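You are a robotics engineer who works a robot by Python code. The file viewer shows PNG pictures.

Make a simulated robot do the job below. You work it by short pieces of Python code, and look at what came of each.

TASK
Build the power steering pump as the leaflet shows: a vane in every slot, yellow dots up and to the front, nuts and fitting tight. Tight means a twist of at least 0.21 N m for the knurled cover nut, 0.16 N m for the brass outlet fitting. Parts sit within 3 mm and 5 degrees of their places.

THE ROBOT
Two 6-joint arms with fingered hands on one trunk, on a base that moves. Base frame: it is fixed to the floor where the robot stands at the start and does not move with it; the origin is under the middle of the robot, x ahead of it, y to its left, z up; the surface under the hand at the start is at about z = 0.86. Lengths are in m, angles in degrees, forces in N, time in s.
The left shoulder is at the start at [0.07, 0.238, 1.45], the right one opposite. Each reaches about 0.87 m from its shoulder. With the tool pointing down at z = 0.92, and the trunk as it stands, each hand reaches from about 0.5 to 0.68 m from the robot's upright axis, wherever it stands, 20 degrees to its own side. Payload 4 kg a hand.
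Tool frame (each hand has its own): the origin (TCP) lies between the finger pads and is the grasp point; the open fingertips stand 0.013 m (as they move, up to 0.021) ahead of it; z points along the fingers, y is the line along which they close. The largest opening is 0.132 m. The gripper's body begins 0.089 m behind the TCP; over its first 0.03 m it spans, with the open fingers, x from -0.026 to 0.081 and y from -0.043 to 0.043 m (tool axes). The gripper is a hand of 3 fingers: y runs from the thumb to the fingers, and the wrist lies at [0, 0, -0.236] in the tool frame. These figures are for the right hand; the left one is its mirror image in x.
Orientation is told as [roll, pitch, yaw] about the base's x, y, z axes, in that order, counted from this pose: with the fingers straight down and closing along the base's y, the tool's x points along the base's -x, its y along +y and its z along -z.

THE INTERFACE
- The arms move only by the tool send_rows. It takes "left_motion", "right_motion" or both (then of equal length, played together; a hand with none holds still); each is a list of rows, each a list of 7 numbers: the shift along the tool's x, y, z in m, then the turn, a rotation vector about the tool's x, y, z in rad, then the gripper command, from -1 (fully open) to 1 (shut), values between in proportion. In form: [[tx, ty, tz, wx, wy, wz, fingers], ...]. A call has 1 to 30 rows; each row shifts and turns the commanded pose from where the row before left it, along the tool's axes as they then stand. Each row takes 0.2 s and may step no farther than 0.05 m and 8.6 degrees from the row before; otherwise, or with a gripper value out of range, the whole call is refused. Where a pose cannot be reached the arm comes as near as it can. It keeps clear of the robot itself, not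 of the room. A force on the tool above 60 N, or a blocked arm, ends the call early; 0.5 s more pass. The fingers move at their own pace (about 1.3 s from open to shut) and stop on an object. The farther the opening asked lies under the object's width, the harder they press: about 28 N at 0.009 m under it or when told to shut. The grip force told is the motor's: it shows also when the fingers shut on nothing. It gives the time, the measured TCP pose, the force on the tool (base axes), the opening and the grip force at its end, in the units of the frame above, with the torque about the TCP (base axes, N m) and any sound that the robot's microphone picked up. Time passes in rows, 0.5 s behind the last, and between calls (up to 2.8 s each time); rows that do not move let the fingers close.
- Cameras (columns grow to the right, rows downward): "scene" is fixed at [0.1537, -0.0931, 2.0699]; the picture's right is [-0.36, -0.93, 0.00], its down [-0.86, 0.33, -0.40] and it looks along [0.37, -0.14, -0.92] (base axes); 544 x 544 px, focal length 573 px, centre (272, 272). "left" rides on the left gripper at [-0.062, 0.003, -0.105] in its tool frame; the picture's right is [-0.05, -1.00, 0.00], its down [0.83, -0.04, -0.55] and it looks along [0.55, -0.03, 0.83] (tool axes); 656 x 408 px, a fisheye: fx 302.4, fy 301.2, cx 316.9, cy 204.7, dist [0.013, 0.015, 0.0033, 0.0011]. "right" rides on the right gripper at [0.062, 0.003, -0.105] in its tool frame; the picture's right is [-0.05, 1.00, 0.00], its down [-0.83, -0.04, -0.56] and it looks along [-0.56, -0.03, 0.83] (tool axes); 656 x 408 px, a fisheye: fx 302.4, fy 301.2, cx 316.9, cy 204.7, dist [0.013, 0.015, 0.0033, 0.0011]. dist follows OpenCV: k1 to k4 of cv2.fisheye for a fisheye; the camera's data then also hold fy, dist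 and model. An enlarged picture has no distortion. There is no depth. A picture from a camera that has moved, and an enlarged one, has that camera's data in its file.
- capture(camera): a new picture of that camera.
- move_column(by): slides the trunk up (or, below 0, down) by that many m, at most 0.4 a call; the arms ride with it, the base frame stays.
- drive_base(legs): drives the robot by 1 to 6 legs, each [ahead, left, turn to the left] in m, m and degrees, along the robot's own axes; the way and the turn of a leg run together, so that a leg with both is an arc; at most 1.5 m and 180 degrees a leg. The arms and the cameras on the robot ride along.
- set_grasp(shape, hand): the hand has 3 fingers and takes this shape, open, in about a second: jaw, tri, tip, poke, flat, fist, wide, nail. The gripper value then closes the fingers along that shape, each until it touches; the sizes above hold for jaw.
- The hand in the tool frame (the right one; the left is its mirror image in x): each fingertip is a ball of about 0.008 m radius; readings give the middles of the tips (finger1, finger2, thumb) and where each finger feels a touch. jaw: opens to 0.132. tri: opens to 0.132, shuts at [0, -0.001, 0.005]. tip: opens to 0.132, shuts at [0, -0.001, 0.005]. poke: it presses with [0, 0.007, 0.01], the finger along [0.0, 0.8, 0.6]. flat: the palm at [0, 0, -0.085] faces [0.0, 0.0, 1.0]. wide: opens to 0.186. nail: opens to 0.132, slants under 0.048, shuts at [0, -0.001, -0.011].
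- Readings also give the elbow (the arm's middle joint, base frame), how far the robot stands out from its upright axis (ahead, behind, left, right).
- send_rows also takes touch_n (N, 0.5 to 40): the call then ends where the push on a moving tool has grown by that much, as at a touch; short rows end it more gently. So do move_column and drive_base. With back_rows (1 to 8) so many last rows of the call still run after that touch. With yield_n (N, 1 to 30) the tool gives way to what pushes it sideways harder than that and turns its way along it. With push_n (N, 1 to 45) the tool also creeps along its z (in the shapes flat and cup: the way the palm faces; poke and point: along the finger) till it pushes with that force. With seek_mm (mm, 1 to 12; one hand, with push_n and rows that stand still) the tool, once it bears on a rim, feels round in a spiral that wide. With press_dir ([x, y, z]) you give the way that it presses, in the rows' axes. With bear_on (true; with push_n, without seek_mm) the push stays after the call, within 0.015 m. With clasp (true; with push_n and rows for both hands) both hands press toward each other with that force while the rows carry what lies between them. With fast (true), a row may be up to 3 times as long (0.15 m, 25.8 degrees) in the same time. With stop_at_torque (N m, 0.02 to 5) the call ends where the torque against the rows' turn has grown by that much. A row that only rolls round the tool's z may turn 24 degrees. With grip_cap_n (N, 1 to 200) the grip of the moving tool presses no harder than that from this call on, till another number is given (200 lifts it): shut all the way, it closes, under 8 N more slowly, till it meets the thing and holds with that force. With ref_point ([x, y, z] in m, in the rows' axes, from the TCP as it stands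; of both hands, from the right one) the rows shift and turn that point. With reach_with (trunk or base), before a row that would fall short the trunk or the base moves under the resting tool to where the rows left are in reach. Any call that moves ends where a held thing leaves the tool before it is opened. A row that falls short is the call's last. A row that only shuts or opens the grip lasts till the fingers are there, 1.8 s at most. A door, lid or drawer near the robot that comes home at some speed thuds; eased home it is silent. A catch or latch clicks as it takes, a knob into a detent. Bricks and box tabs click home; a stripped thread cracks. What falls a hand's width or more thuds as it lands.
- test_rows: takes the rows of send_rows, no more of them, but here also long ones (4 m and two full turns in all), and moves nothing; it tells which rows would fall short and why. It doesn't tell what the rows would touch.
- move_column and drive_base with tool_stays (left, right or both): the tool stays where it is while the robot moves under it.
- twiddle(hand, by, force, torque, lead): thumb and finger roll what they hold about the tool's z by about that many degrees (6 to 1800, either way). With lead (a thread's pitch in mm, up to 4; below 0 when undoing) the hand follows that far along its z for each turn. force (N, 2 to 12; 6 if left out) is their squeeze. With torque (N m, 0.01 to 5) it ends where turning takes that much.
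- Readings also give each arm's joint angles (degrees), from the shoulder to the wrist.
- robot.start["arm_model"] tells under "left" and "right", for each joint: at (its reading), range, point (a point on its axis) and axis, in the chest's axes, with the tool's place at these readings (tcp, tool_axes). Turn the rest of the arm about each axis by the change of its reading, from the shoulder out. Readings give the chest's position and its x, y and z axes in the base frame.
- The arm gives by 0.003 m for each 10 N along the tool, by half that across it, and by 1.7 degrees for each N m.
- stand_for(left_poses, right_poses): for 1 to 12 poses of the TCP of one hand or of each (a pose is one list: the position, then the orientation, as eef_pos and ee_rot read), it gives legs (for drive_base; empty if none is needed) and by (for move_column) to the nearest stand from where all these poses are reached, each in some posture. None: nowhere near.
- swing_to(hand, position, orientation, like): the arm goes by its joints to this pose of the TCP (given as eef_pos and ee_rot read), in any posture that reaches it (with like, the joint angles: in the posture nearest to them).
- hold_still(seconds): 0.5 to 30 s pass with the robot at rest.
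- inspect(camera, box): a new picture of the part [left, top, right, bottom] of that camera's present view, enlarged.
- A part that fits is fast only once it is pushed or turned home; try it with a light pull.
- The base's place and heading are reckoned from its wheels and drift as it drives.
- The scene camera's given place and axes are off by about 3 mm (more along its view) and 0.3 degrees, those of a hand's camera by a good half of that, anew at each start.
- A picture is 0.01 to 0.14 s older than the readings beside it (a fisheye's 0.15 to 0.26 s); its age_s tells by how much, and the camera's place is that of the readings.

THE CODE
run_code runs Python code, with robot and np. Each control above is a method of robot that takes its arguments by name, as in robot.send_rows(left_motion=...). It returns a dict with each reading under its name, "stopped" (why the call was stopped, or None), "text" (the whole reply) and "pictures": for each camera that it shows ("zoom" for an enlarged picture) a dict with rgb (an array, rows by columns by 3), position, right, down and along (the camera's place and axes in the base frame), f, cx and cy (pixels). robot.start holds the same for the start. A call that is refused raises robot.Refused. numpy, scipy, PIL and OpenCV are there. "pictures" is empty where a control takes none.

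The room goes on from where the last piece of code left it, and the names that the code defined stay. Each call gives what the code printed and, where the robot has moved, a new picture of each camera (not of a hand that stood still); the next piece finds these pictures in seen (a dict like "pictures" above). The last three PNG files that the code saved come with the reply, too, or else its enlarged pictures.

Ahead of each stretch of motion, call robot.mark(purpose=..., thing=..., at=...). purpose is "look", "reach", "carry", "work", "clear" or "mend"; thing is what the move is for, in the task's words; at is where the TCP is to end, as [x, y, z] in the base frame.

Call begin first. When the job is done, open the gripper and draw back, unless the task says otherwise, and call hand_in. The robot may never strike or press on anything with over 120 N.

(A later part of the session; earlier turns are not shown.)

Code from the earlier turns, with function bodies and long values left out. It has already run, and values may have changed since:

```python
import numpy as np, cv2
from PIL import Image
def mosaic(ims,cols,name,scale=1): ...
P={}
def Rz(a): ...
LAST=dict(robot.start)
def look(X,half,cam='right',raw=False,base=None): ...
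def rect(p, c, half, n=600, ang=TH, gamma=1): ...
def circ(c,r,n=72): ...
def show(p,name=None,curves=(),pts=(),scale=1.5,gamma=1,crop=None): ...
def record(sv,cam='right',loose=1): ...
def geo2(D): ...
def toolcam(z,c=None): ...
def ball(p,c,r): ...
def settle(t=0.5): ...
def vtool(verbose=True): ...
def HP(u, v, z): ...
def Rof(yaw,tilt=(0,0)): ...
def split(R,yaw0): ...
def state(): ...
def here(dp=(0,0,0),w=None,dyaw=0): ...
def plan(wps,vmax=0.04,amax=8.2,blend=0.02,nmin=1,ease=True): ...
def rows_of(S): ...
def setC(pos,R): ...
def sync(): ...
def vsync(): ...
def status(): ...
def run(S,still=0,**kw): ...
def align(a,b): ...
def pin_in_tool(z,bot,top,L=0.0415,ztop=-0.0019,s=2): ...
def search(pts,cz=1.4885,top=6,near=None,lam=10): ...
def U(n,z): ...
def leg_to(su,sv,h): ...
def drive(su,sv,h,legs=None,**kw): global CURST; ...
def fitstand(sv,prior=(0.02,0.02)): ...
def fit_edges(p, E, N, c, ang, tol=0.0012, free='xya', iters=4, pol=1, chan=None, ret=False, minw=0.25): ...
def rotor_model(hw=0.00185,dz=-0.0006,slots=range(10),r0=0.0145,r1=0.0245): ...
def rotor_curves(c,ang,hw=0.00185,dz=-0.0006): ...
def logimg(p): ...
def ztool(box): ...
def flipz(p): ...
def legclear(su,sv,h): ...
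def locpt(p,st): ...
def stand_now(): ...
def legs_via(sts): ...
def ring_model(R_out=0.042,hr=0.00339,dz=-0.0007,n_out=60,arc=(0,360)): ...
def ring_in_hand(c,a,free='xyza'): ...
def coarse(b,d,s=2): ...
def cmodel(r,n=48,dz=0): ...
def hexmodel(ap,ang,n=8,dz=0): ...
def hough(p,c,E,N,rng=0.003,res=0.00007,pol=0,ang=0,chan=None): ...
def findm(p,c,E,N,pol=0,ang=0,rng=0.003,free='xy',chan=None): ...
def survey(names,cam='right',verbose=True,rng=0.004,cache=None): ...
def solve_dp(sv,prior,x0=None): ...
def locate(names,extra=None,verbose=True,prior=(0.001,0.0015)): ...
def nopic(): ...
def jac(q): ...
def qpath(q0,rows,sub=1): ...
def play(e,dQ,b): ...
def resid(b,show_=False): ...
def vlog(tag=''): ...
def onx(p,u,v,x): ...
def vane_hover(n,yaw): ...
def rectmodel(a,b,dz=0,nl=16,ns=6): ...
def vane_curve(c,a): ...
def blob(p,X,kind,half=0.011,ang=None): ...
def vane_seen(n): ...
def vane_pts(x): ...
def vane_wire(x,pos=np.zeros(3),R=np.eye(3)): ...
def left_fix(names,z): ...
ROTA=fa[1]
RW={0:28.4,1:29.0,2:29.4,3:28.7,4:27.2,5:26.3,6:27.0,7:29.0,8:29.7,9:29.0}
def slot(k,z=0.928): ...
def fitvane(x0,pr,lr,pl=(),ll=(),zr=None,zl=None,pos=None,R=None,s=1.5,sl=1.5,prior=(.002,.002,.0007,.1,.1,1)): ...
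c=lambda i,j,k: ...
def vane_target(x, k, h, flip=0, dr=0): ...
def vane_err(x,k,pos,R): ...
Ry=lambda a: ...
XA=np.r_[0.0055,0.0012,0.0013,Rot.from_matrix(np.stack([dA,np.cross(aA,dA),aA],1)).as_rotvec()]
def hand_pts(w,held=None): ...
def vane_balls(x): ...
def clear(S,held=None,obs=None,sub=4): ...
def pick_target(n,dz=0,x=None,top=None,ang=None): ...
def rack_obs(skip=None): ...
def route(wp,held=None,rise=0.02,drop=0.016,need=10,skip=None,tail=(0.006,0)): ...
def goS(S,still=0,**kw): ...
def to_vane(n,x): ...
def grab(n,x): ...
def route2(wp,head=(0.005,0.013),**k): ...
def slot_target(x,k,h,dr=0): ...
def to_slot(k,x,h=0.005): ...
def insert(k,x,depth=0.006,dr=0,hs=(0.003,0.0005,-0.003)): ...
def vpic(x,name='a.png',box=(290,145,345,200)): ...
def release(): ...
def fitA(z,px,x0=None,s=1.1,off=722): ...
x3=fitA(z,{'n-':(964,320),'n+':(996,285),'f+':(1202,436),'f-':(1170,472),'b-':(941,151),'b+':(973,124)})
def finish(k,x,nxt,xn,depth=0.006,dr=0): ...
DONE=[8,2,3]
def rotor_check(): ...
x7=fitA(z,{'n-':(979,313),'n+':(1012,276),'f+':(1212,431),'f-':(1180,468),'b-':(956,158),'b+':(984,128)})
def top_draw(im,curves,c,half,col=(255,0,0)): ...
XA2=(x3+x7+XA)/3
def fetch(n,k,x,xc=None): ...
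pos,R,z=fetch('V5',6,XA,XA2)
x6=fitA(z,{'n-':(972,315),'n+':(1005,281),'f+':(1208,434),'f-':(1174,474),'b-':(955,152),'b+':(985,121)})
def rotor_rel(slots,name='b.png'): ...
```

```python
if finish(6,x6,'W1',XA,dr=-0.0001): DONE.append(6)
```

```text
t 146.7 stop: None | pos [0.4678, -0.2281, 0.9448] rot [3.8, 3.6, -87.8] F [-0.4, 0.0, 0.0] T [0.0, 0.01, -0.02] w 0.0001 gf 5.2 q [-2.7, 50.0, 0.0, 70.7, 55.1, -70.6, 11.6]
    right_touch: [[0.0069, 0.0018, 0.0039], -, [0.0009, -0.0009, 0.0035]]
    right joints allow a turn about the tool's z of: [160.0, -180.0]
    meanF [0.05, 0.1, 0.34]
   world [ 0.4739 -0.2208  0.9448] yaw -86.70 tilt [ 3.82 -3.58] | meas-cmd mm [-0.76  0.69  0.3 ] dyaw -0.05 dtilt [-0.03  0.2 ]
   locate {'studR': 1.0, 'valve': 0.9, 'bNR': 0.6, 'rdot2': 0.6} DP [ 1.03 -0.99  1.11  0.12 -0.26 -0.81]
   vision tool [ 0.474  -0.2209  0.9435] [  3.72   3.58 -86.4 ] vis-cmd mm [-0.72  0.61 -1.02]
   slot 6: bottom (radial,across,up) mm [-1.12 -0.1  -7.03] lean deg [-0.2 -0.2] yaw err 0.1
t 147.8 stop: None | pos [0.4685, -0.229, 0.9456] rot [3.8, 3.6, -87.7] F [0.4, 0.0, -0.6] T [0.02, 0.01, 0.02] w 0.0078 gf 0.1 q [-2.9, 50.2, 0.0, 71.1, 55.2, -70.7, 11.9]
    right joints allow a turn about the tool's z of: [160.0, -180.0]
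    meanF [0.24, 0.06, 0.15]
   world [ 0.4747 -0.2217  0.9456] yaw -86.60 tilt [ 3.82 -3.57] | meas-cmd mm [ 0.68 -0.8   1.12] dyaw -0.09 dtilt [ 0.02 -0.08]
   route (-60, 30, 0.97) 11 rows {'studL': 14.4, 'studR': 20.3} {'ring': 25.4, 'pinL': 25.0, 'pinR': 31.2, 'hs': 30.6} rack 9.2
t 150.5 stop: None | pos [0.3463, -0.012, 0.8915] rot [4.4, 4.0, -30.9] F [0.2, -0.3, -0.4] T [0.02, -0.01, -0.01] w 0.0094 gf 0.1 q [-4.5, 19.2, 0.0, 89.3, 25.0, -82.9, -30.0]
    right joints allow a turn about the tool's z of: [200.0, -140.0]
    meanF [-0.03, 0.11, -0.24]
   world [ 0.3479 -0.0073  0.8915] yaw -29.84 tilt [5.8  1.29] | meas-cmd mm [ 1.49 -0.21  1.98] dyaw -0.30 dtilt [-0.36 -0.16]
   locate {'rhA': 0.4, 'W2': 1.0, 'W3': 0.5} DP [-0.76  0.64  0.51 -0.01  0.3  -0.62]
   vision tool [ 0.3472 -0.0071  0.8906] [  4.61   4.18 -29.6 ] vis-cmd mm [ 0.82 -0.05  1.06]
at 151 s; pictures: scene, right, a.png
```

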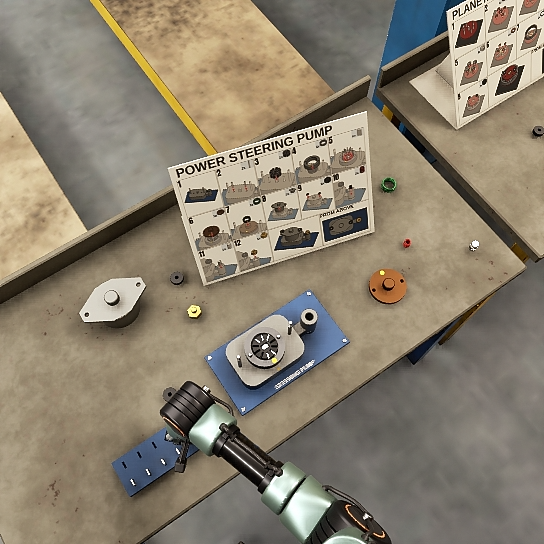

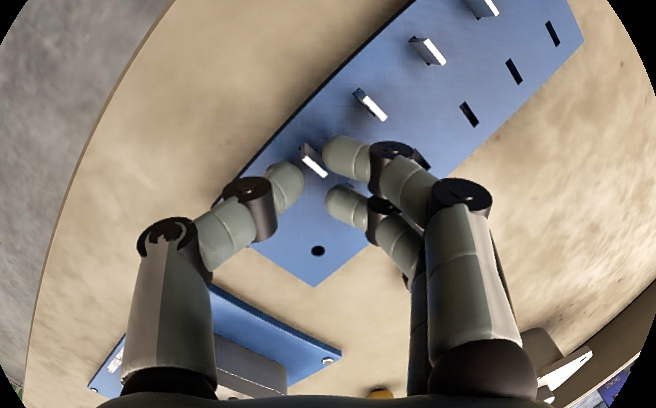

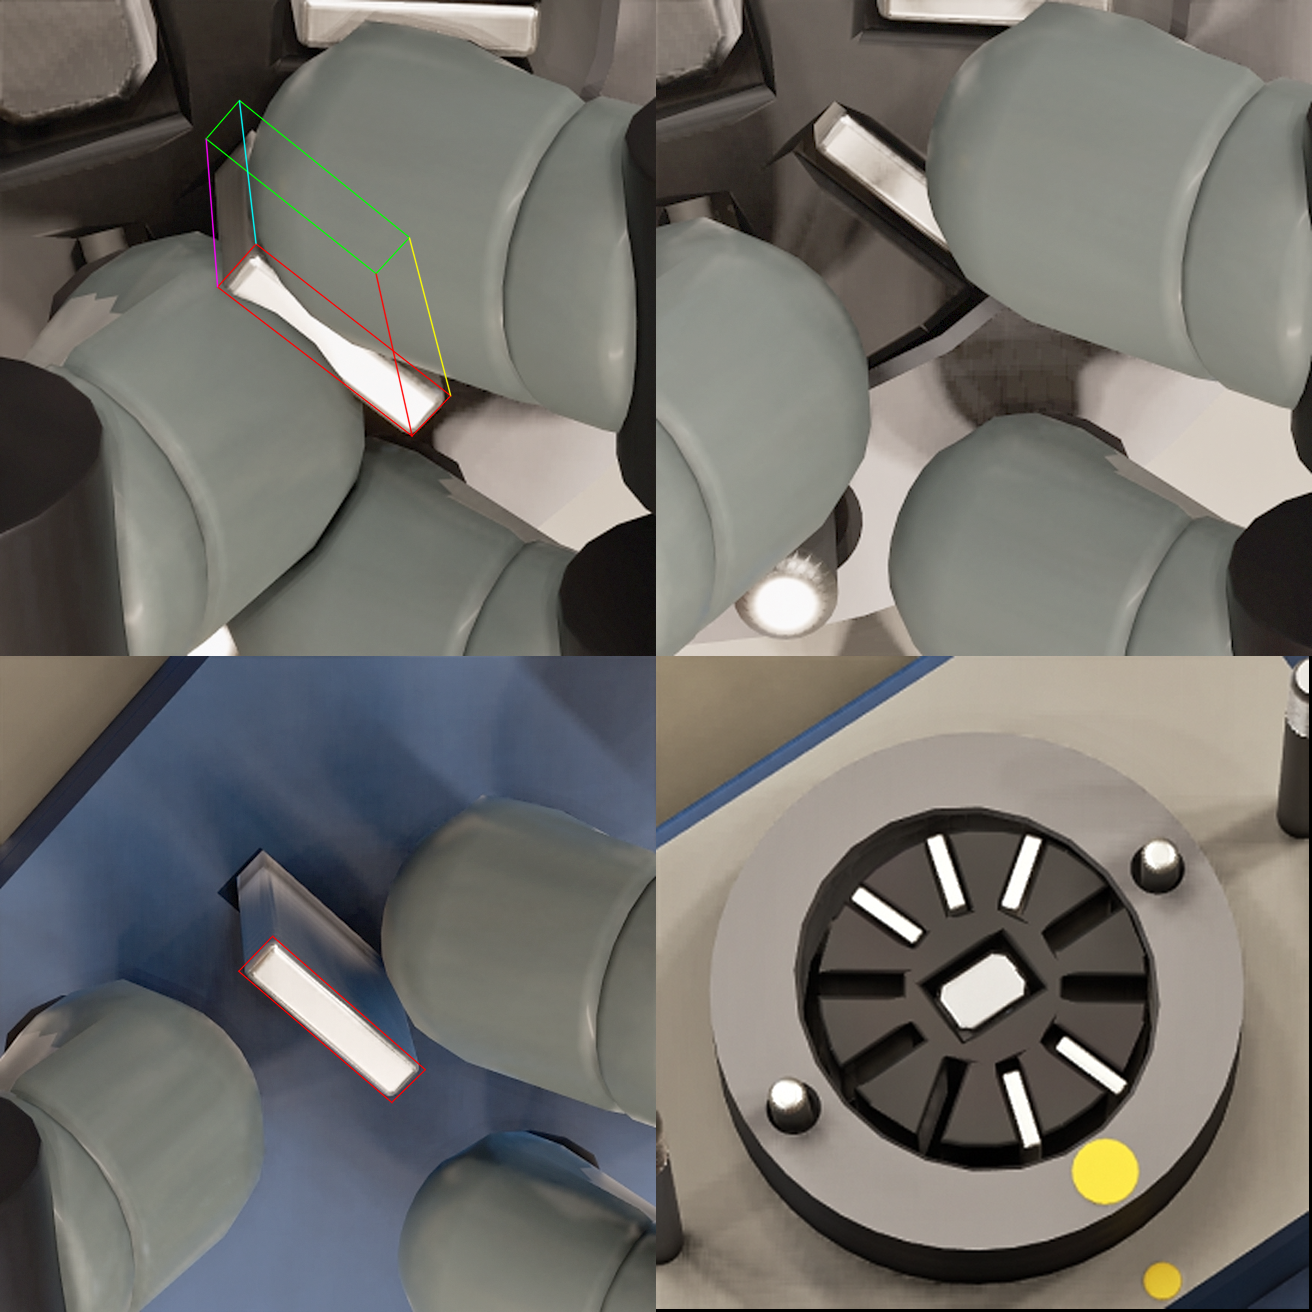

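```python
ims=[]
for v in(34.5,-34.5):
    zs=look(HP(0,v,0.93),0.012,'scene');ims.append(show(zs,curves=[circ(HP(0,v,0.9363),0.003)],scale=1.2,gamma=.8))
    zs=look(HP(0,v,0.93),0.012,'left');ims.append(show(zs,scale=1,gamma=.8))
mosaic(ims,2,'a.png')
```

```text
at 151 s; pictures: a.png
```

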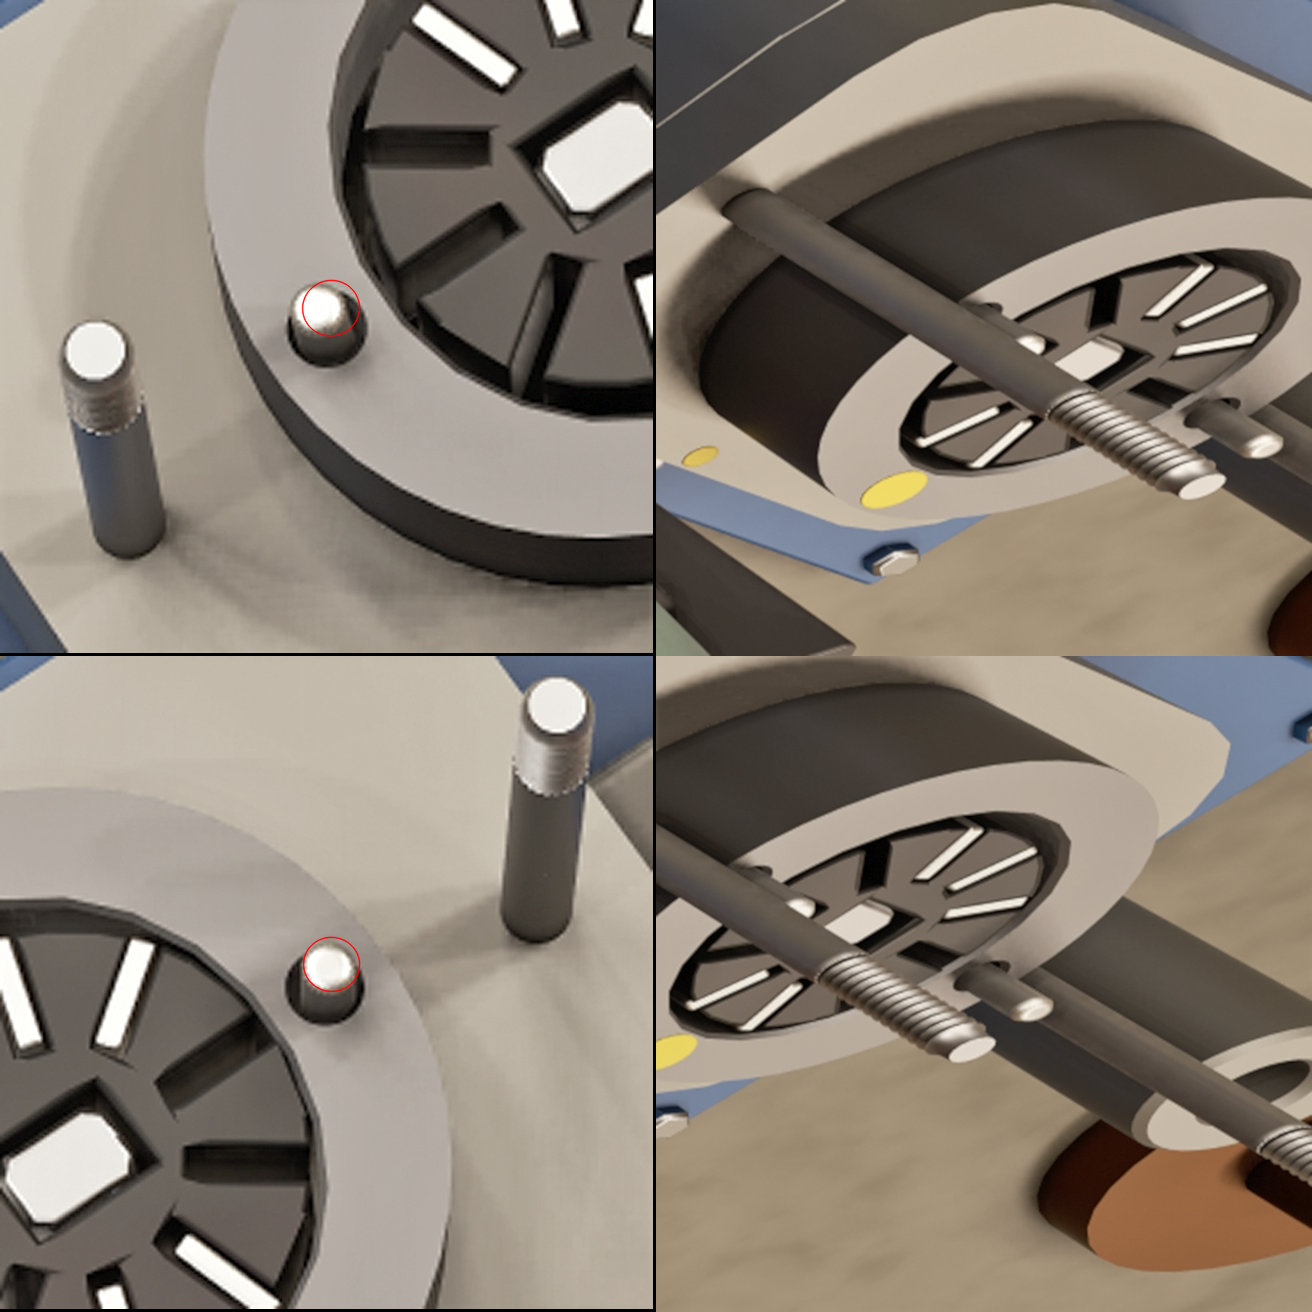

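```python
XA2=(x3+x7+x6)/3
pos,R,z=fetch('W1',1,XA,XA2)
```

```text
t 152.0 stop: None | pos [0.3459, -0.0117, 0.8888] rot [4.9, 4.3, -30.4] F [-0.4, 0.3, 0.8] T [0.0, -0.03, 0.0] w 0.0002 gf 6.4 q [-4.6, 19.2, 0.0, 88.6, 25.4, -81.9, -30.9]
    right_touch: [[0.0079, 0.0004, 0.0035], -, [0.0004, -0.0015, 0.0062]]
    right joints allow a turn about the tool's z of: [200.0, -140.0]
    meanF [-0.38, -0.72, 2.35]
   world [ 0.3475 -0.007   0.8888] yaw -29.37 tilt [6.37 1.35] | meas-cmd mm [1.08 0.08 2.28] dyaw 0.17 dtilt [ 0.21 -0.1 ]
   tips [[0.012, 0.0057, 0.0047], [-0.0116, 0.0027, 0.0042], [0.0005, -0.0058, 0.0028]]
   route (-60, 30, 0.955) 10 rows {'studL': 14.8, 'studR': 40.9} {'ring': 14.3, 'pinL': 34.3, 'pinR': 54.9, 'hs': 22.2} rack 16.1
t 154.9 stop: None | pos [0.4395, -0.2007, 0.9564] rot [4.7, 4.0, -88.0] F [-0.5, 0.5, -0.3] T [-0.04, 0.01, 0.0] w 0.0002 gf 6.0 q [-11.2, 52.8, 0.0, 83.3, 55.9, -68.9, 21.9]
    right_touch: [[0.0071, 0.0009, 0.0037], -, [0.0007, -0.0007, 0.0039]]
    right joints allow a turn about the tool's z of: [150.0, -190.0]
    meanF [0.37, -0.17, -0.23]
   world [ 0.4451 -0.194   0.9564] yaw -86.95 tilt [ 4.25 -4.47] | meas-cmd mm [1.07 1.06 0.92] dyaw -0.01 dtilt [ 0.12 -0.14]
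   locate {'studL': 0.9, 'studR': 1.0, 'valve': 0.2, 'bNL': 1.3, 'bNR': 0.4} DP [ 1.52  0.49 -0.3   1.18 -2.13 -2.98]
   vision tool [ 0.4452 -0.1944  0.9549] [  4.53   4.1  -86.62] vis-cmd mm [ 1.2   0.68 -0.61]
[[0.012, 0.0057, 0.0047], [-0.0122, 0.0036, 0.0053], [0.0, -0.0061, 0.0044]]
   slot 1: bottom (radial,across,up) mm [-0.39 -1.35  4.41] lean deg [ 0.2 -0.1] yaw err 0.2
at 155 s; pictures: scene, right, a.png
```

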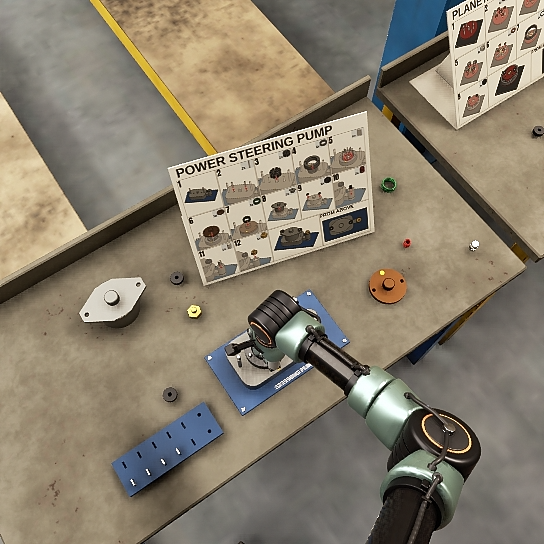

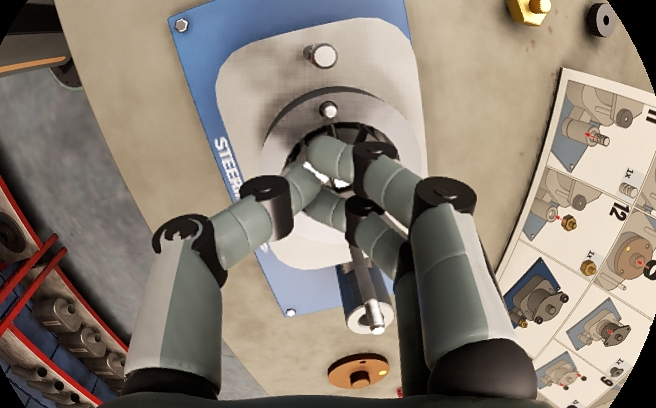

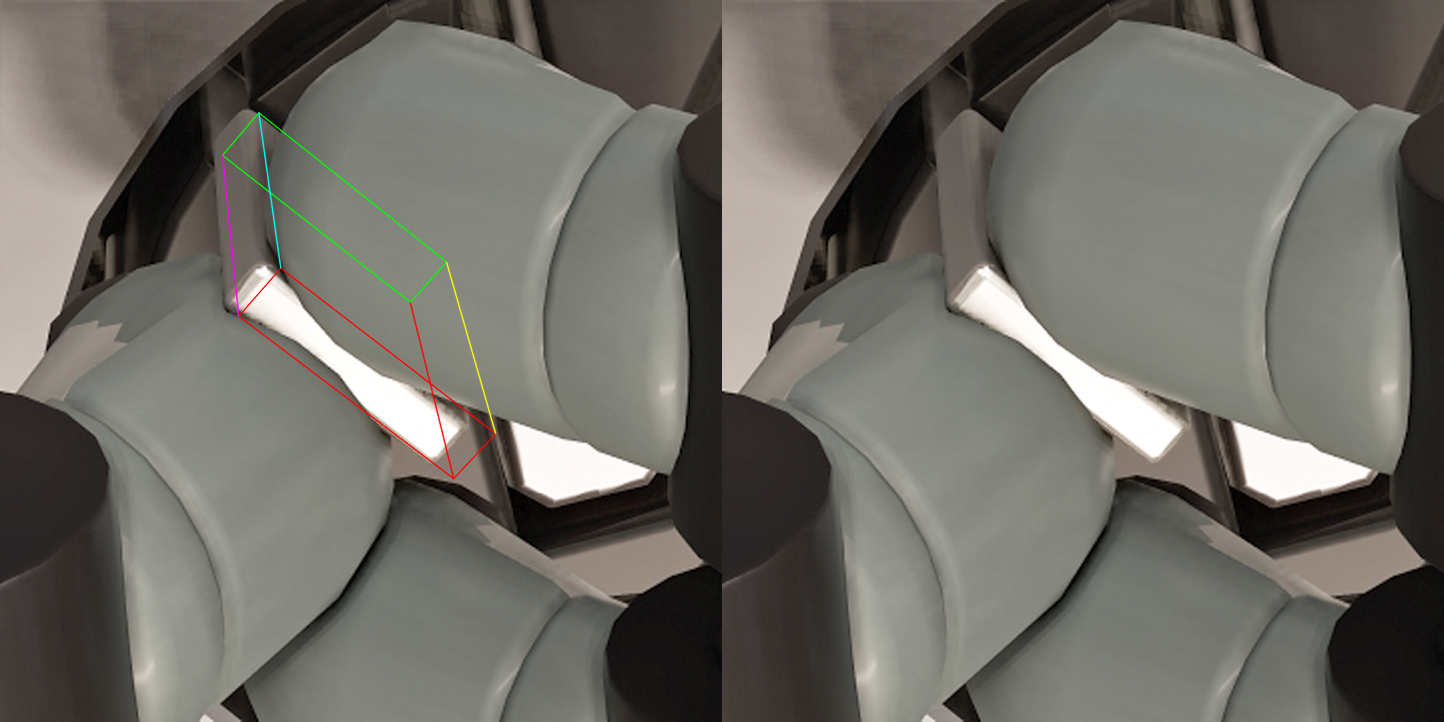

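```python
x1=fitA(z,{'n-':(950,304),'n+':(985,266),'f+':(1188,423),'f-':(1156,461),'b-':(938,142),'b+':(968,110)})
vane_err(x1,1,pos,R)
if finish(1,x1,'W2',XA,depth=0.0055): DONE.append(1)
```

```text
top [5.5  0.88 1.42] bot [ 4.07 -0.56 22.83] yaw -46.1 axis [-3.8 -3.8] dpos [0. 0. 0.] res [-0.9 -0.3 -0.9 -1.2  2.   1.4  0.2  0.8 -1.   1.7  0.6 -2.1]
   slot 1: bottom (radial,across,up) mm [ 0.52 -1.44  4.41] lean deg [-0.3 -0.7] yaw err 0.0
t 156.3 stop: None | pos [0.439, -0.2033, 0.9469] rot [4.0, 3.6, -88.1] F [0.3, -0.2, -0.6] T [-0.05, 0.03, 0.01] w 0.0002 gf 5.6 q [-9.7, 50.9, 0.0, 80.9, 54.6, -69.5, 20.0]
    right_touch: [[0.0072, 0.0008, 0.0042], -, [0.0005, -0.0012, 0.0042]]
    right joints allow a turn about the tool's z of: [150.0, -190.0]
    meanF [-0.1, -0.4, 0.03]
   world [ 0.4446 -0.1966  0.9469] yaw -87.01 tilt [ 3.81 -3.8 ] | meas-cmd mm [-0.29 -0.93  1.91] dyaw -0.18 dtilt [-0.2  -0.18]
   locate {'studL': 0.2, 'studR': 0.7, 'valve': 0.5, 'bNL': 0.4, 'bNR': 0.1} DP [-0.16 -1.09  0.44 -0.16 -0.07 -1.4 ]
   vision tool [ 0.4442 -0.196   0.945 ] [  4.02   3.74 -86.72] vis-cmd mm [-0.74 -0.31  0.01]
   slot 1: bottom (radial,across,up) mm [ 0.29  0.68 -5.49] lean deg [-0.2 -0.1] yaw err -0.0
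t 157.4 stop: None | pos [0.4384, -0.2037, 0.9486] rot [4.0, 3.6, -88.1] F [0.1, -0.5, 0.5] T [0.01, -0.01, 0.01] w 0.0078 gf 0.1 q [-9.8, 51.1, 0.0, 81.1, 54.8, -69.5, 20.1]
    right joints allow a turn about the tool's z of: [150.0, -190.0]
    meanF [-0.02, 0.15, -0.01]
   world [ 0.444  -0.197   0.9486] yaw -87.01 tilt [ 3.81 -3.8 ] | meas-cmd mm [-0.14 -1.04  2.6 ] dyaw -0.16 dtilt [-0.15  0.  ]
   route (-60, 30, 0.955) 11 rows {'studL': 10.1, 'studR': 39.6} {'ring': 14.4, 'pinL': 31.1, 'pinR': 53.5, 'hs': 23.5} rack 9.2
t 160.0 stop: None | pos [0.3384, 0.0204, 0.8926] rot [4.5, 4.3, -30.7] F [1.0, -0.1, 0.3] T [-0.01, -0.01, 0.01] w 0.0077 gf 0.0 q [-2.8, 13.9, 0.0, 89.3, 19.8, -84.5, -30.0]
    right joints allow a turn about the tool's z of: [200.0, -140.0]
    meanF [0.17, 0.07, 0.06]
   world [0.3393 0.0249 0.8926] yaw -29.65 tilt [6.03 1.52] | meas-cmd mm [ 0.78 -1.04  2.92] dyaw -0.11 dtilt [-0.13  0.07]
   locate {'rhA': 0.2, 'nut1': 0.2, 'W3': 0.2, 'W4': 0.4} DP [-1.53 -0.24  1.03 -0.14 -0.09 -0.46]
   vision tool [0.3385 0.0255 0.8904] [  4.51   4.39 -29.44] vis-cmd mm [-0.01 -0.49  0.76]
at 160 s; pictures: scene, right, a.png
```

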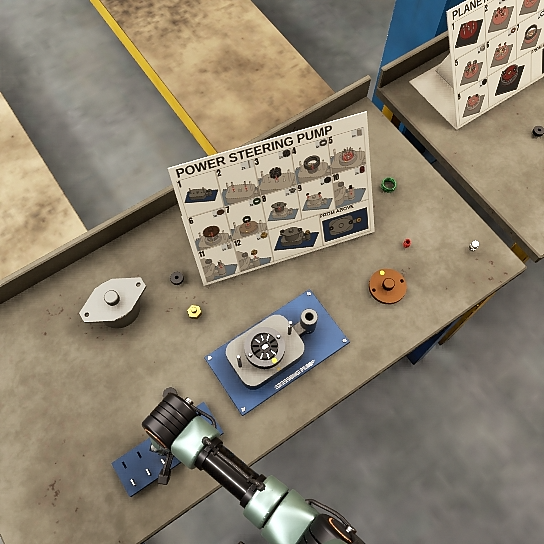

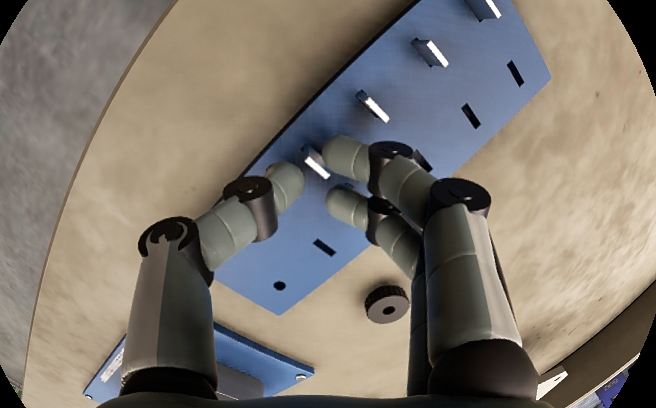

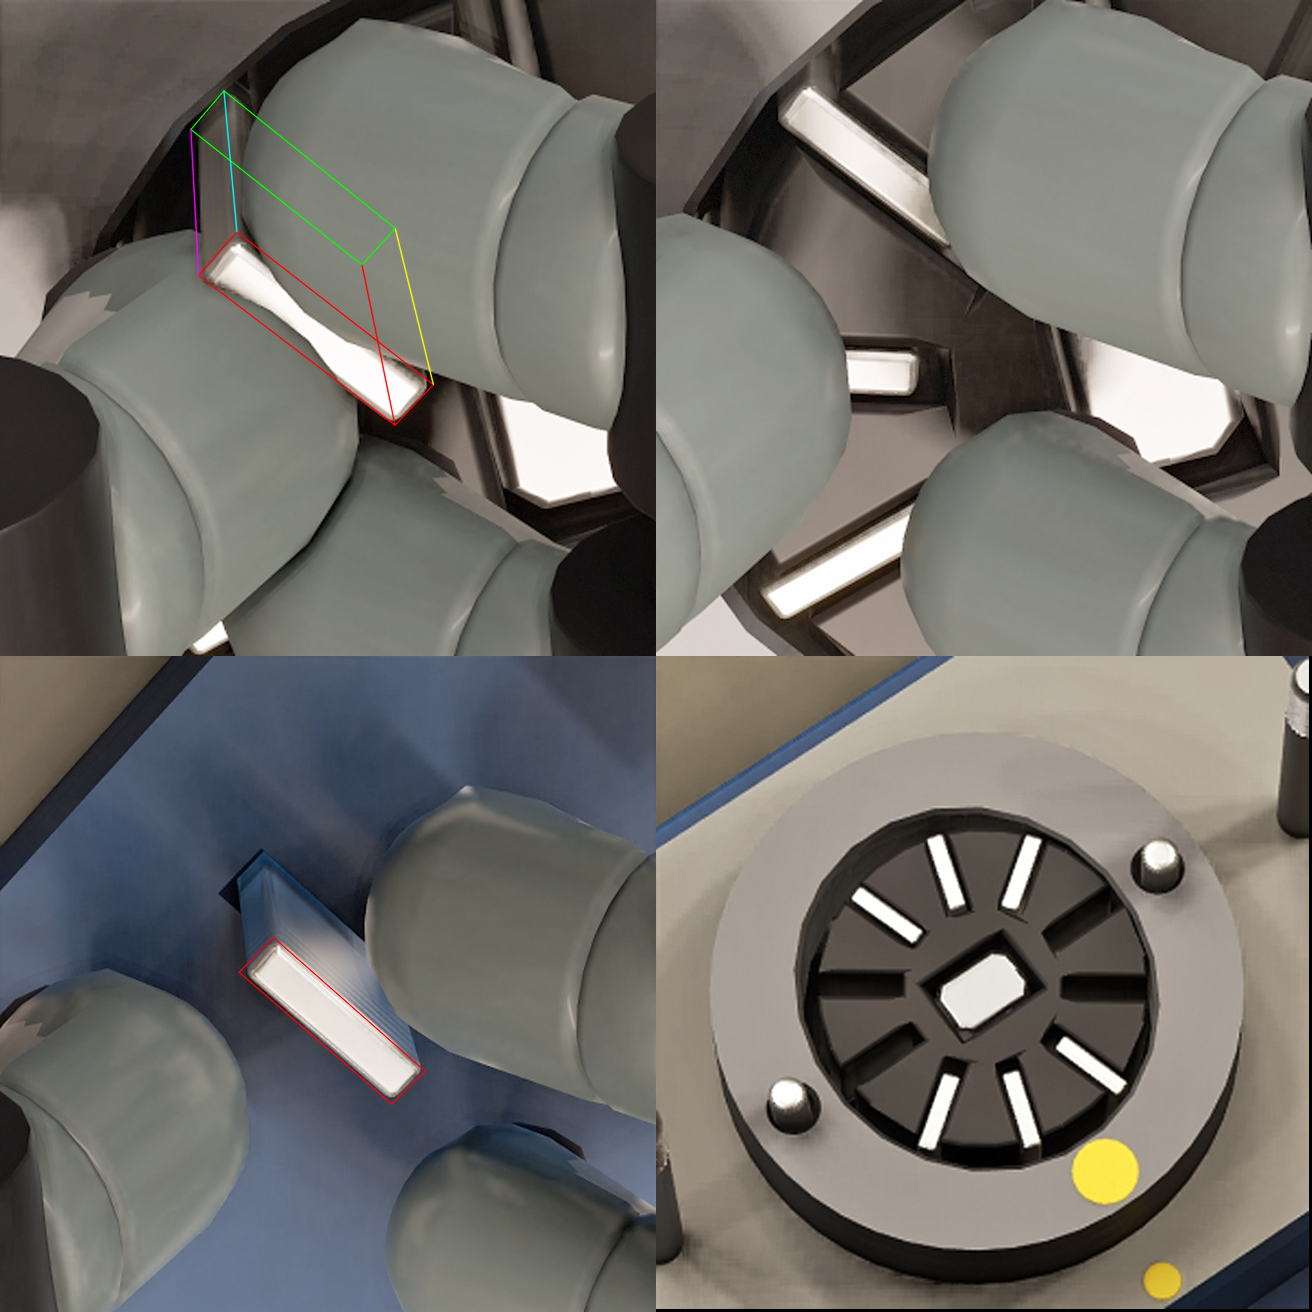

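```python
XA2=(x3+x7+x6+x1)/4
pos,R,z=fetch('W2',5,XA,XA2)
```

```text
t 161.3 stop: None | pos [0.3382, 0.0216, 0.8873] rot [4.6, 4.3, -30.8] F [0.1, -0.4, -0.3] T [0.02, 0.02, 0.0] w 0.0001 gf 6.1 q [-2.8, 13.6, 0.0, 88.5, 19.6, -83.9, -30.2]
    right_touch: [[0.0067, 0.0013, 0.0036], -, [0.0017, -0.0012, 0.0031]]
    right joints allow a turn about the tool's z of: [200.0, -140.0]
    meanF [-0.23, -0.38, 0.83]
   world [0.3391 0.0261 0.8873] yaw -29.76 tilt [6.12 1.46] | meas-cmd mm [0.55 0.16 0.62] dyaw -0.22 dtilt [-0.04  0.01]
   tips [[0.0123, 0.0059, 0.0051], [-0.0123, 0.0034, 0.004], [-0.0004, -0.0063, 0.0023]]
   route (-30, 30, 0.97) 14 rows {'studL': 10.5, 'studR': 19.5} {'ring': 18.7, 'pinL': 23.5, 'pinR': 37.5, 'hs': 30.9} rack 16.1
t 165.0 stop: None | pos [0.4635, -0.2262, 0.9556] rot [4.1, 3.6, 56.0] F [0.1, 0.5, -0.3] T [0.04, -0.01, 0.0] w 0.0001 gf 6.0 q [7.1, 45.9, 0.0, 64.7, 46.8, -84.7, -134.3]
    right_touch: [[0.0073, 0.0015, 0.0036], -, [0.0029, -0.0008, 0.0041]]
    right joints allow a turn about the tool's z of: [300.0, -30.0]
    meanF [0.13, -0.46, -0.01]
   world [ 0.4696 -0.219   0.9556] yaw 57.09 tilt [-0.8  5.4] | meas-cmd mm [-0.29  0.19  0.12] dyaw -0.00 dtilt [ 0.08 -0.37]
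   locate {'hdot': 2.3, 'studR': 1.0, 'valve': 2.9, 'bNL': 0.2, 'bFR': 2.7, 'rdot2': 2.5} DP [-2.34 -0.35 -0.33 -0.61  2.79  0.45]
   vision tool [ 0.4696 -0.2197  0.9546] [ 4.2   3.65 57.46] vis-cmd mm [-0.35 -0.55 -0.9 ]
[[0.0123, 0.0059, 0.0051], [-0.0123, 0.0034, 0.004], [-0.0004, -0.0063, 0.0023]]
   slot 5: bottom (radial,across,up) mm [ 0.46 -0.34  4.07] lean deg [-0.   0.3] yaw err 0.2
at 165 s; pictures: scene, right, a.png
```

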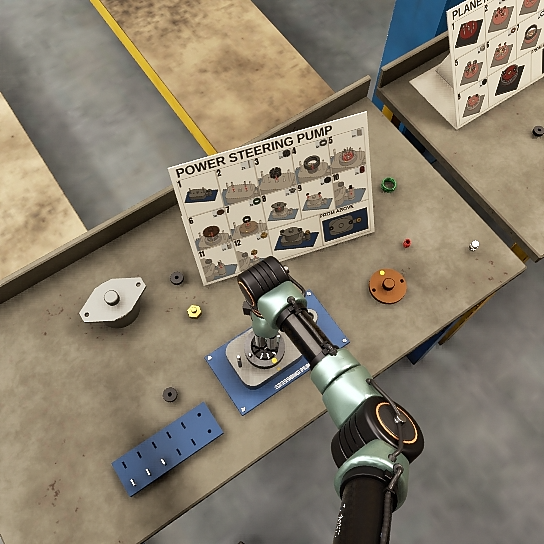

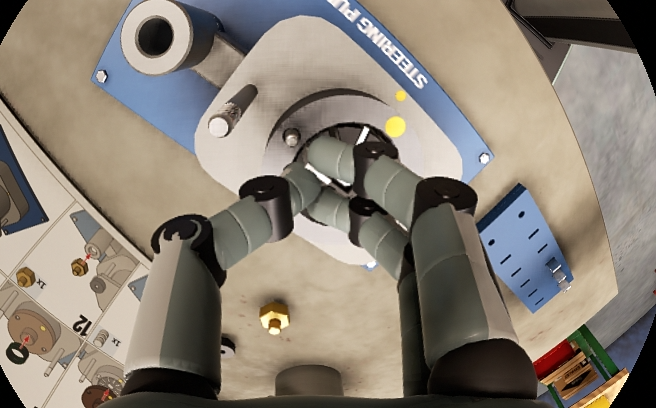

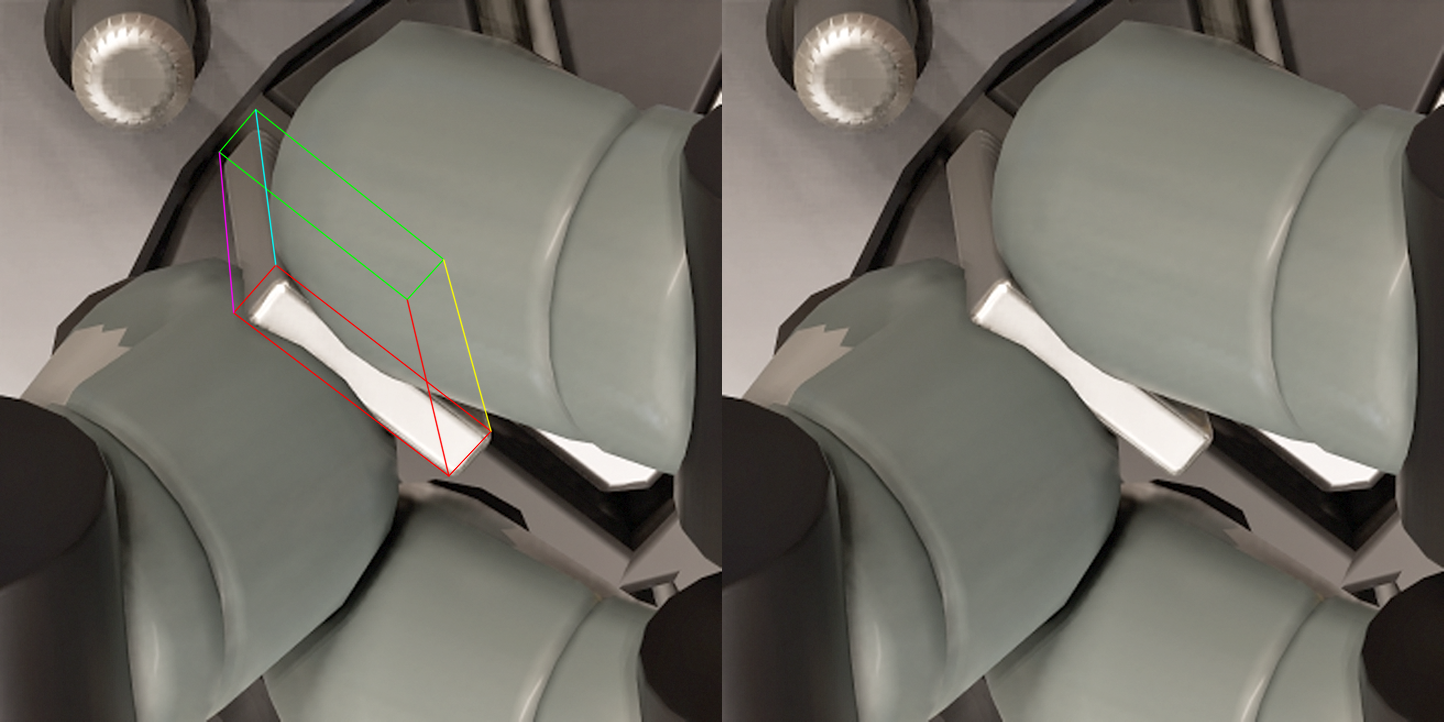

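```python
x5=fitA(z,{'n-':(973,317),'n+':(1006,282),'f+':(1211,436),'f-':(1177,474),'b-':(947,161),'b+':(978,129)})
vane_err(x5,5,pos,R)
zr=look(slot(5),0.025)
def detail(k,x,pos,R,name='b.png',half=0.02):
    zr=look(slot(k),half*1.3);c_=slot(k)
    im=np.ascontiguousarray(rect(zr,c_,half,n=1000,gamma=0.55))
    top_draw(im,rotor_curves(P['rot'],ROTA,hw=.00245,dz=0),c_,half)
    top_draw(im,[np.array([[RW[j]/1000,s_*.0015,0] for s_ in(-1,1)])@Rz(ROTA+36*j).T+P['rot'] for j in range(10)],c_,half,(0,255,0))
    top_draw(im,[vane_wire(x,pos,R)[1]],c_,half,(0,255,255));Image.fromarray(im).save(name)
detail(5,x5,pos,R)
```

```text
top [4.78 1.83 1.39] bot [ 3.09 -0.14 22.73] yaw -46.1 axis [-4.5 -5.3] dpos [0. 0. 0.] res [-1.1  1.   0.  -2.   0.9  0.9  0.4  0.6 -0.6  1.8  0.3 -2.1]
   slot 5: bottom (radial,across,up) mm [0.16 0.02 4.14] lean deg [0.2 1.4] yaw err 0.2
at 165 s; pictures: b.png
```

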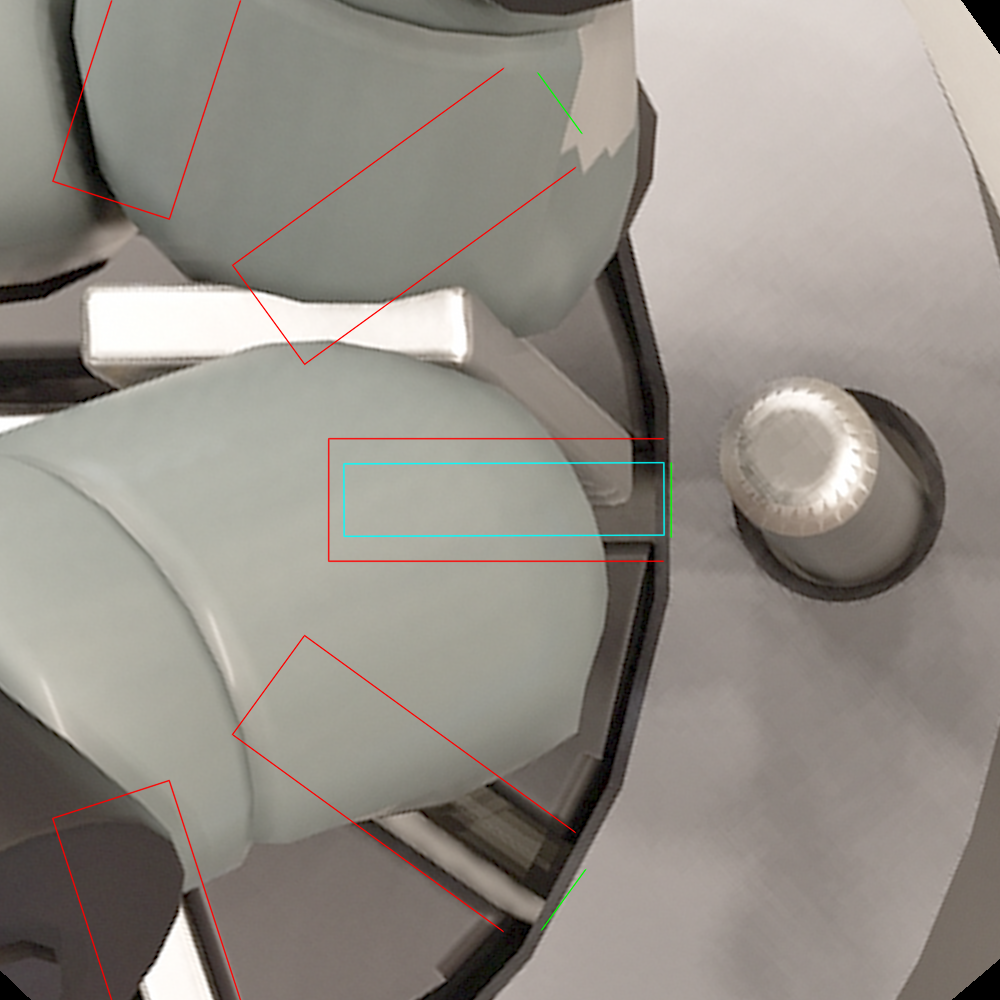

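```python
if finish(5,x5,'W3',XA,depth=0.006,dr=-0.0004): DONE.append(5)
```

```text
t 166.4 stop: None | pos [0.4645, -0.2264, 0.9456] rot [5.3, 4.7, 56.1] F [0.3, 0.6, -0.6] T [-0.04, 0.01, -0.01] w 0.0001 gf 6.0 q [10.1, 43.8, 0.0, 60.3, 44.3, -85.4, -136.7]
    right_touch: [[0.0067, 0.0014, 0.004], -, [0.0032, -0.0011, 0.0042]]
    right joints allow a turn about the tool's z of: [310.0, -30.0]
    meanF [0.28, -0.09, 0.24]
   world [ 0.4706 -0.2191  0.9456] yaw 57.10 tilt [-1.08  7.  ] | meas-cmd mm [ 0.66 -0.02  1.26] dyaw 0.00 dtilt [-0.15  0.11]
   locate {'hdot': 2.1, 'studR': 1.3, 'valve': 3.1, 'bNL': 0.8, 'bFR': 1.8, 'rdot2': 2.5} DP [-1.2   1.32  0.91 -0.18  1.2  -3.68]
   vision tool [ 0.47   -0.2178  0.9444] [ 5.38  4.72 57.48] vis-cmd mm [0.04 1.3  0.04]
   slot 5: bottom (radial,across,up) mm [-1.6   0.25 -5.94] lean deg [ 0.1 -0.2] yaw err 0.2
t 167.5 stop: None | pos [0.4643, -0.226, 0.946] rot [5.3, 4.7, 56.1] F [0.5, -0.1, 0.4] T [-0.01, 0.02, 0.01] w 0.0074 gf 0.0 q [10.0, 43.8, 0.0, 60.5, 44.3, -85.5, -136.5]
    right joints allow a turn about the tool's z of: [300.0, -30.0]
    meanF [-0.25, 0.0, -0.04]
   world [ 0.4704 -0.2187  0.946 ] yaw 57.10 tilt [-1.08  7.  ] | meas-cmd mm [ 0.41 -0.92  0.63] dyaw -0.16 dtilt [-0.   -0.07]
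   route (-30, 30, 0.955) 15 rows {'studL': 10.4, 'studR': 20.7} {'ring': 12.8, 'pinL': 12.2, 'pinR': 28.8, 'hs': 24.3} rack 9.2
t 171.0 stop: None | pos [0.3321, 0.0556, 0.8897] rot [4.7, 4.4, -30.6] F [-1.1, -0.3, 0.1] T [-0.02, -0.02, -0.02] w 0.0084 gf 0.1 q [-0.9, 8.6, 0.0, 88.2, 14.6, -85.2, -30.0]
    right joints allow a turn about the tool's z of: [200.0, -140.0]
    meanF [-0.24, -0.15, -0.24]
   world [0.3323 0.06   0.8897] yaw -29.57 tilt [6.25 1.52] | meas-cmd mm [1.47 0.98 0.01] dyaw -0.02 dtilt [0.09 0.06]
   locate {'rhA': 0.3, 'nut1': 0.5, 'W4': 0.5, 'W5': 0.3} DP [-2.41  1.15  1.01  0.05 -0.87  0.05]
   vision tool [0.3324 0.0582 0.8893] [  4.76   4.26 -29.44] vis-cmd mm [ 1.58 -0.82 -0.38]
at 171 s; pictures: scene, right, a.png
```

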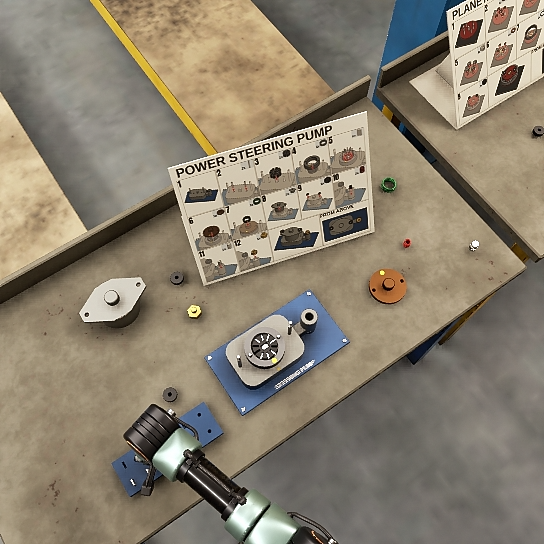

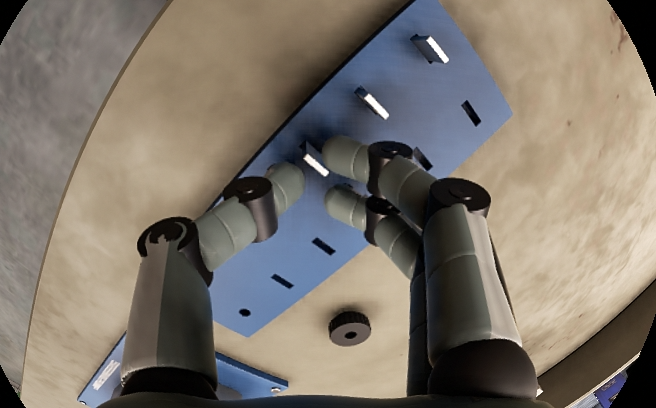

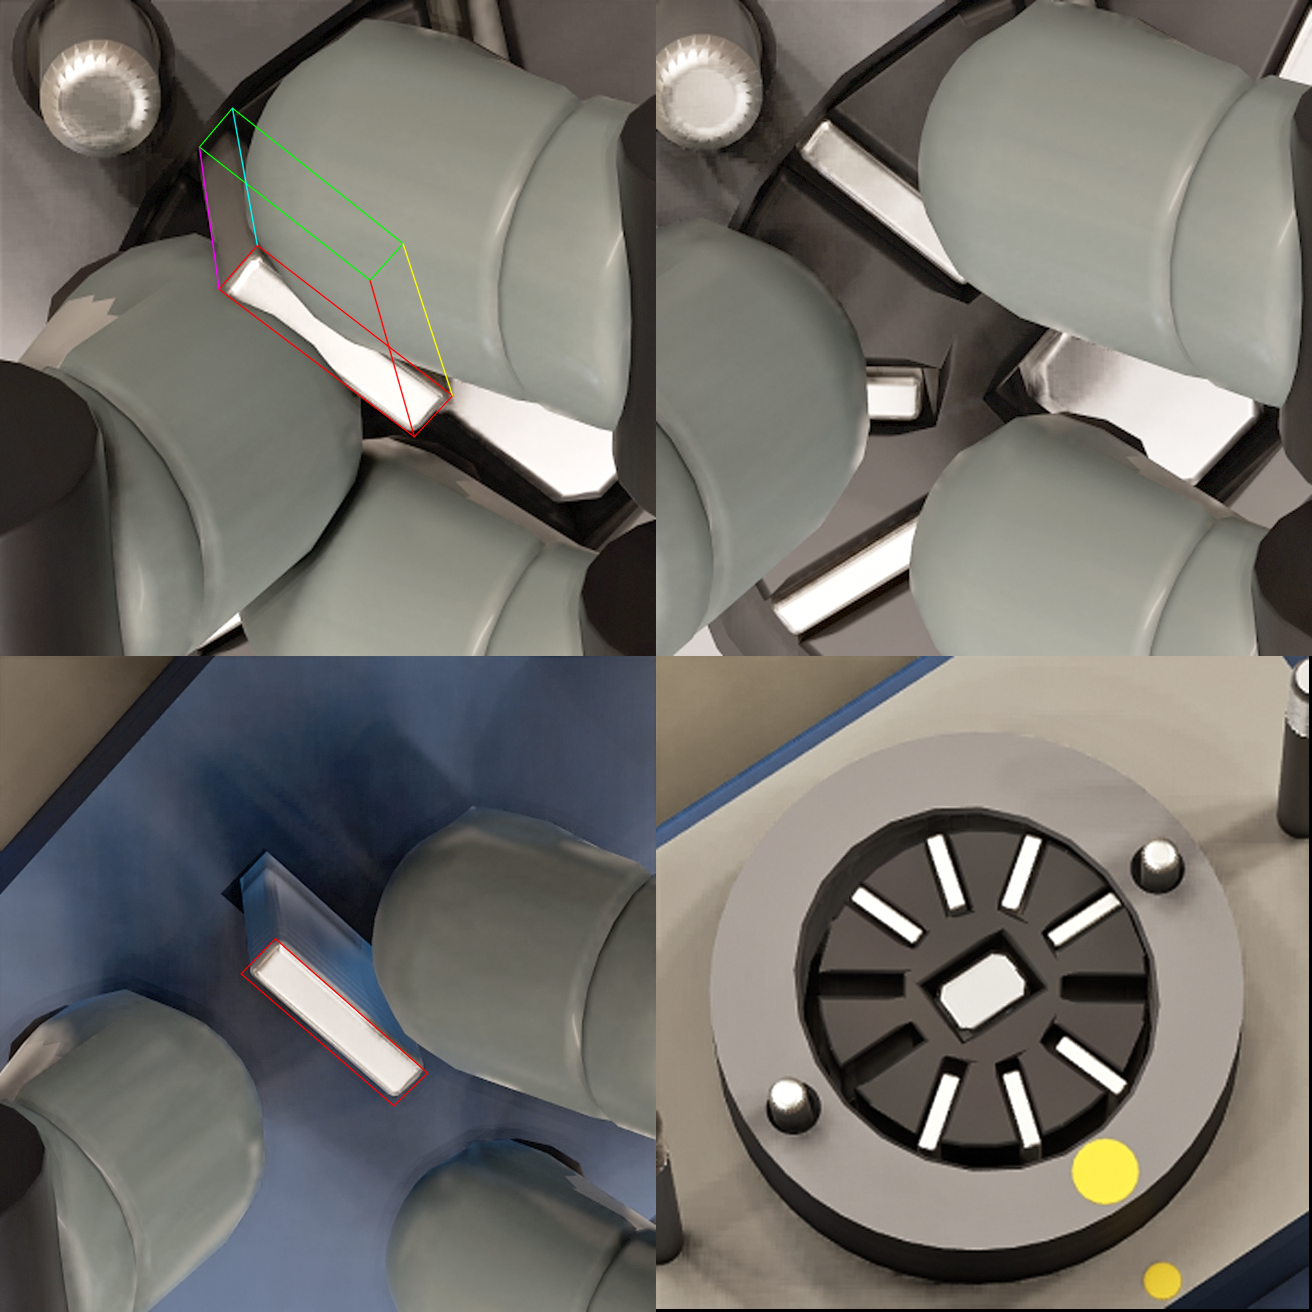

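```python
pos,R,z=fetch('W3',0,XA,XA2)
```

```text
t 172.3 stop: None | pos [0.3315, 0.0562, 0.8889] rot [4.7, 4.4, -30.5] F [-0.5, 0.7, 0.1] T [0.01, 0.02, 0.0] w 0.0 gf 6.2 q [-1.0, 8.3, 0.0, 88.0, 14.3, -84.9, -30.1]
    right_touch: [[0.0075, 0.0011, 0.0046], -, [0.0026, -0.0011, 0.0045]]
    right joints allow a turn about the tool's z of: [200.0, -140.0]
    meanF [-0.25, 0.01, 0.34]
   world [0.3316 0.0606 0.8889] yaw -29.47 tilt [6.25 1.53] | meas-cmd mm [0.85 1.57 2.21] dyaw 0.08 dtilt [0.08 0.08]
   tips [[0.0114, 0.006, 0.0047], [-0.0117, 0.0027, 0.0037], [0.0001, -0.006, 0.0035]]
   route (-75, 62, 0.955) 14 rows {'studL': 13.3, 'studR': 34.6} {'ring': 15.5, 'pinL': 23.4, 'pinR': 55.1, 'hs': 27.7} rack 16.1
t 176.1 stop: None | pos [0.4458, -0.193, 0.9575] rot [4.5, 3.9, -124.1] F [0.6, 0.1, 0.1] T [0.01, -0.01, -0.01] w 0.0 gf 5.8 q [-8.8, 49.8, 0.0, 84.6, 48.5, -72.0, 60.4]
    right_touch: [[0.0072, 0.0012, 0.004], -, [0.0031, -0.0009, 0.0039]]
    right joints allow a turn about the tool's z of: [110.0, -230.0]
    meanF [-0.23, -0.14, 0.11]
   world [ 0.4512 -0.1861  0.9575] yaw -123.04 tilt [ 0.82 -5.89] | meas-cmd mm [-1.31  0.9   2.02] dyaw -0.12 dtilt [-0.05 -0.12]
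   locate {'studL': 0.2, 'bNL': 0.2, 'bFR': 0.0} DP [-0.83 -0.38 -0.75 -0.14 -0.3  -0.39]
   vision tool [ 0.4517 -0.187   0.9561] [   4.45    3.92 -122.84] vis-cmd mm [-0.77  0.03  0.62]
[[0.0125, 0.0054, 0.0046], [-0.0117, 0.0027, 0.0037], [0.0001, -0.006, 0.0035]]
   slot 0: bottom (radial,across,up) mm [0.19 0.7  5.63] lean deg [-0.  -0.1] yaw err -0.1
at 176 s; pictures: scene, right, a.png
```

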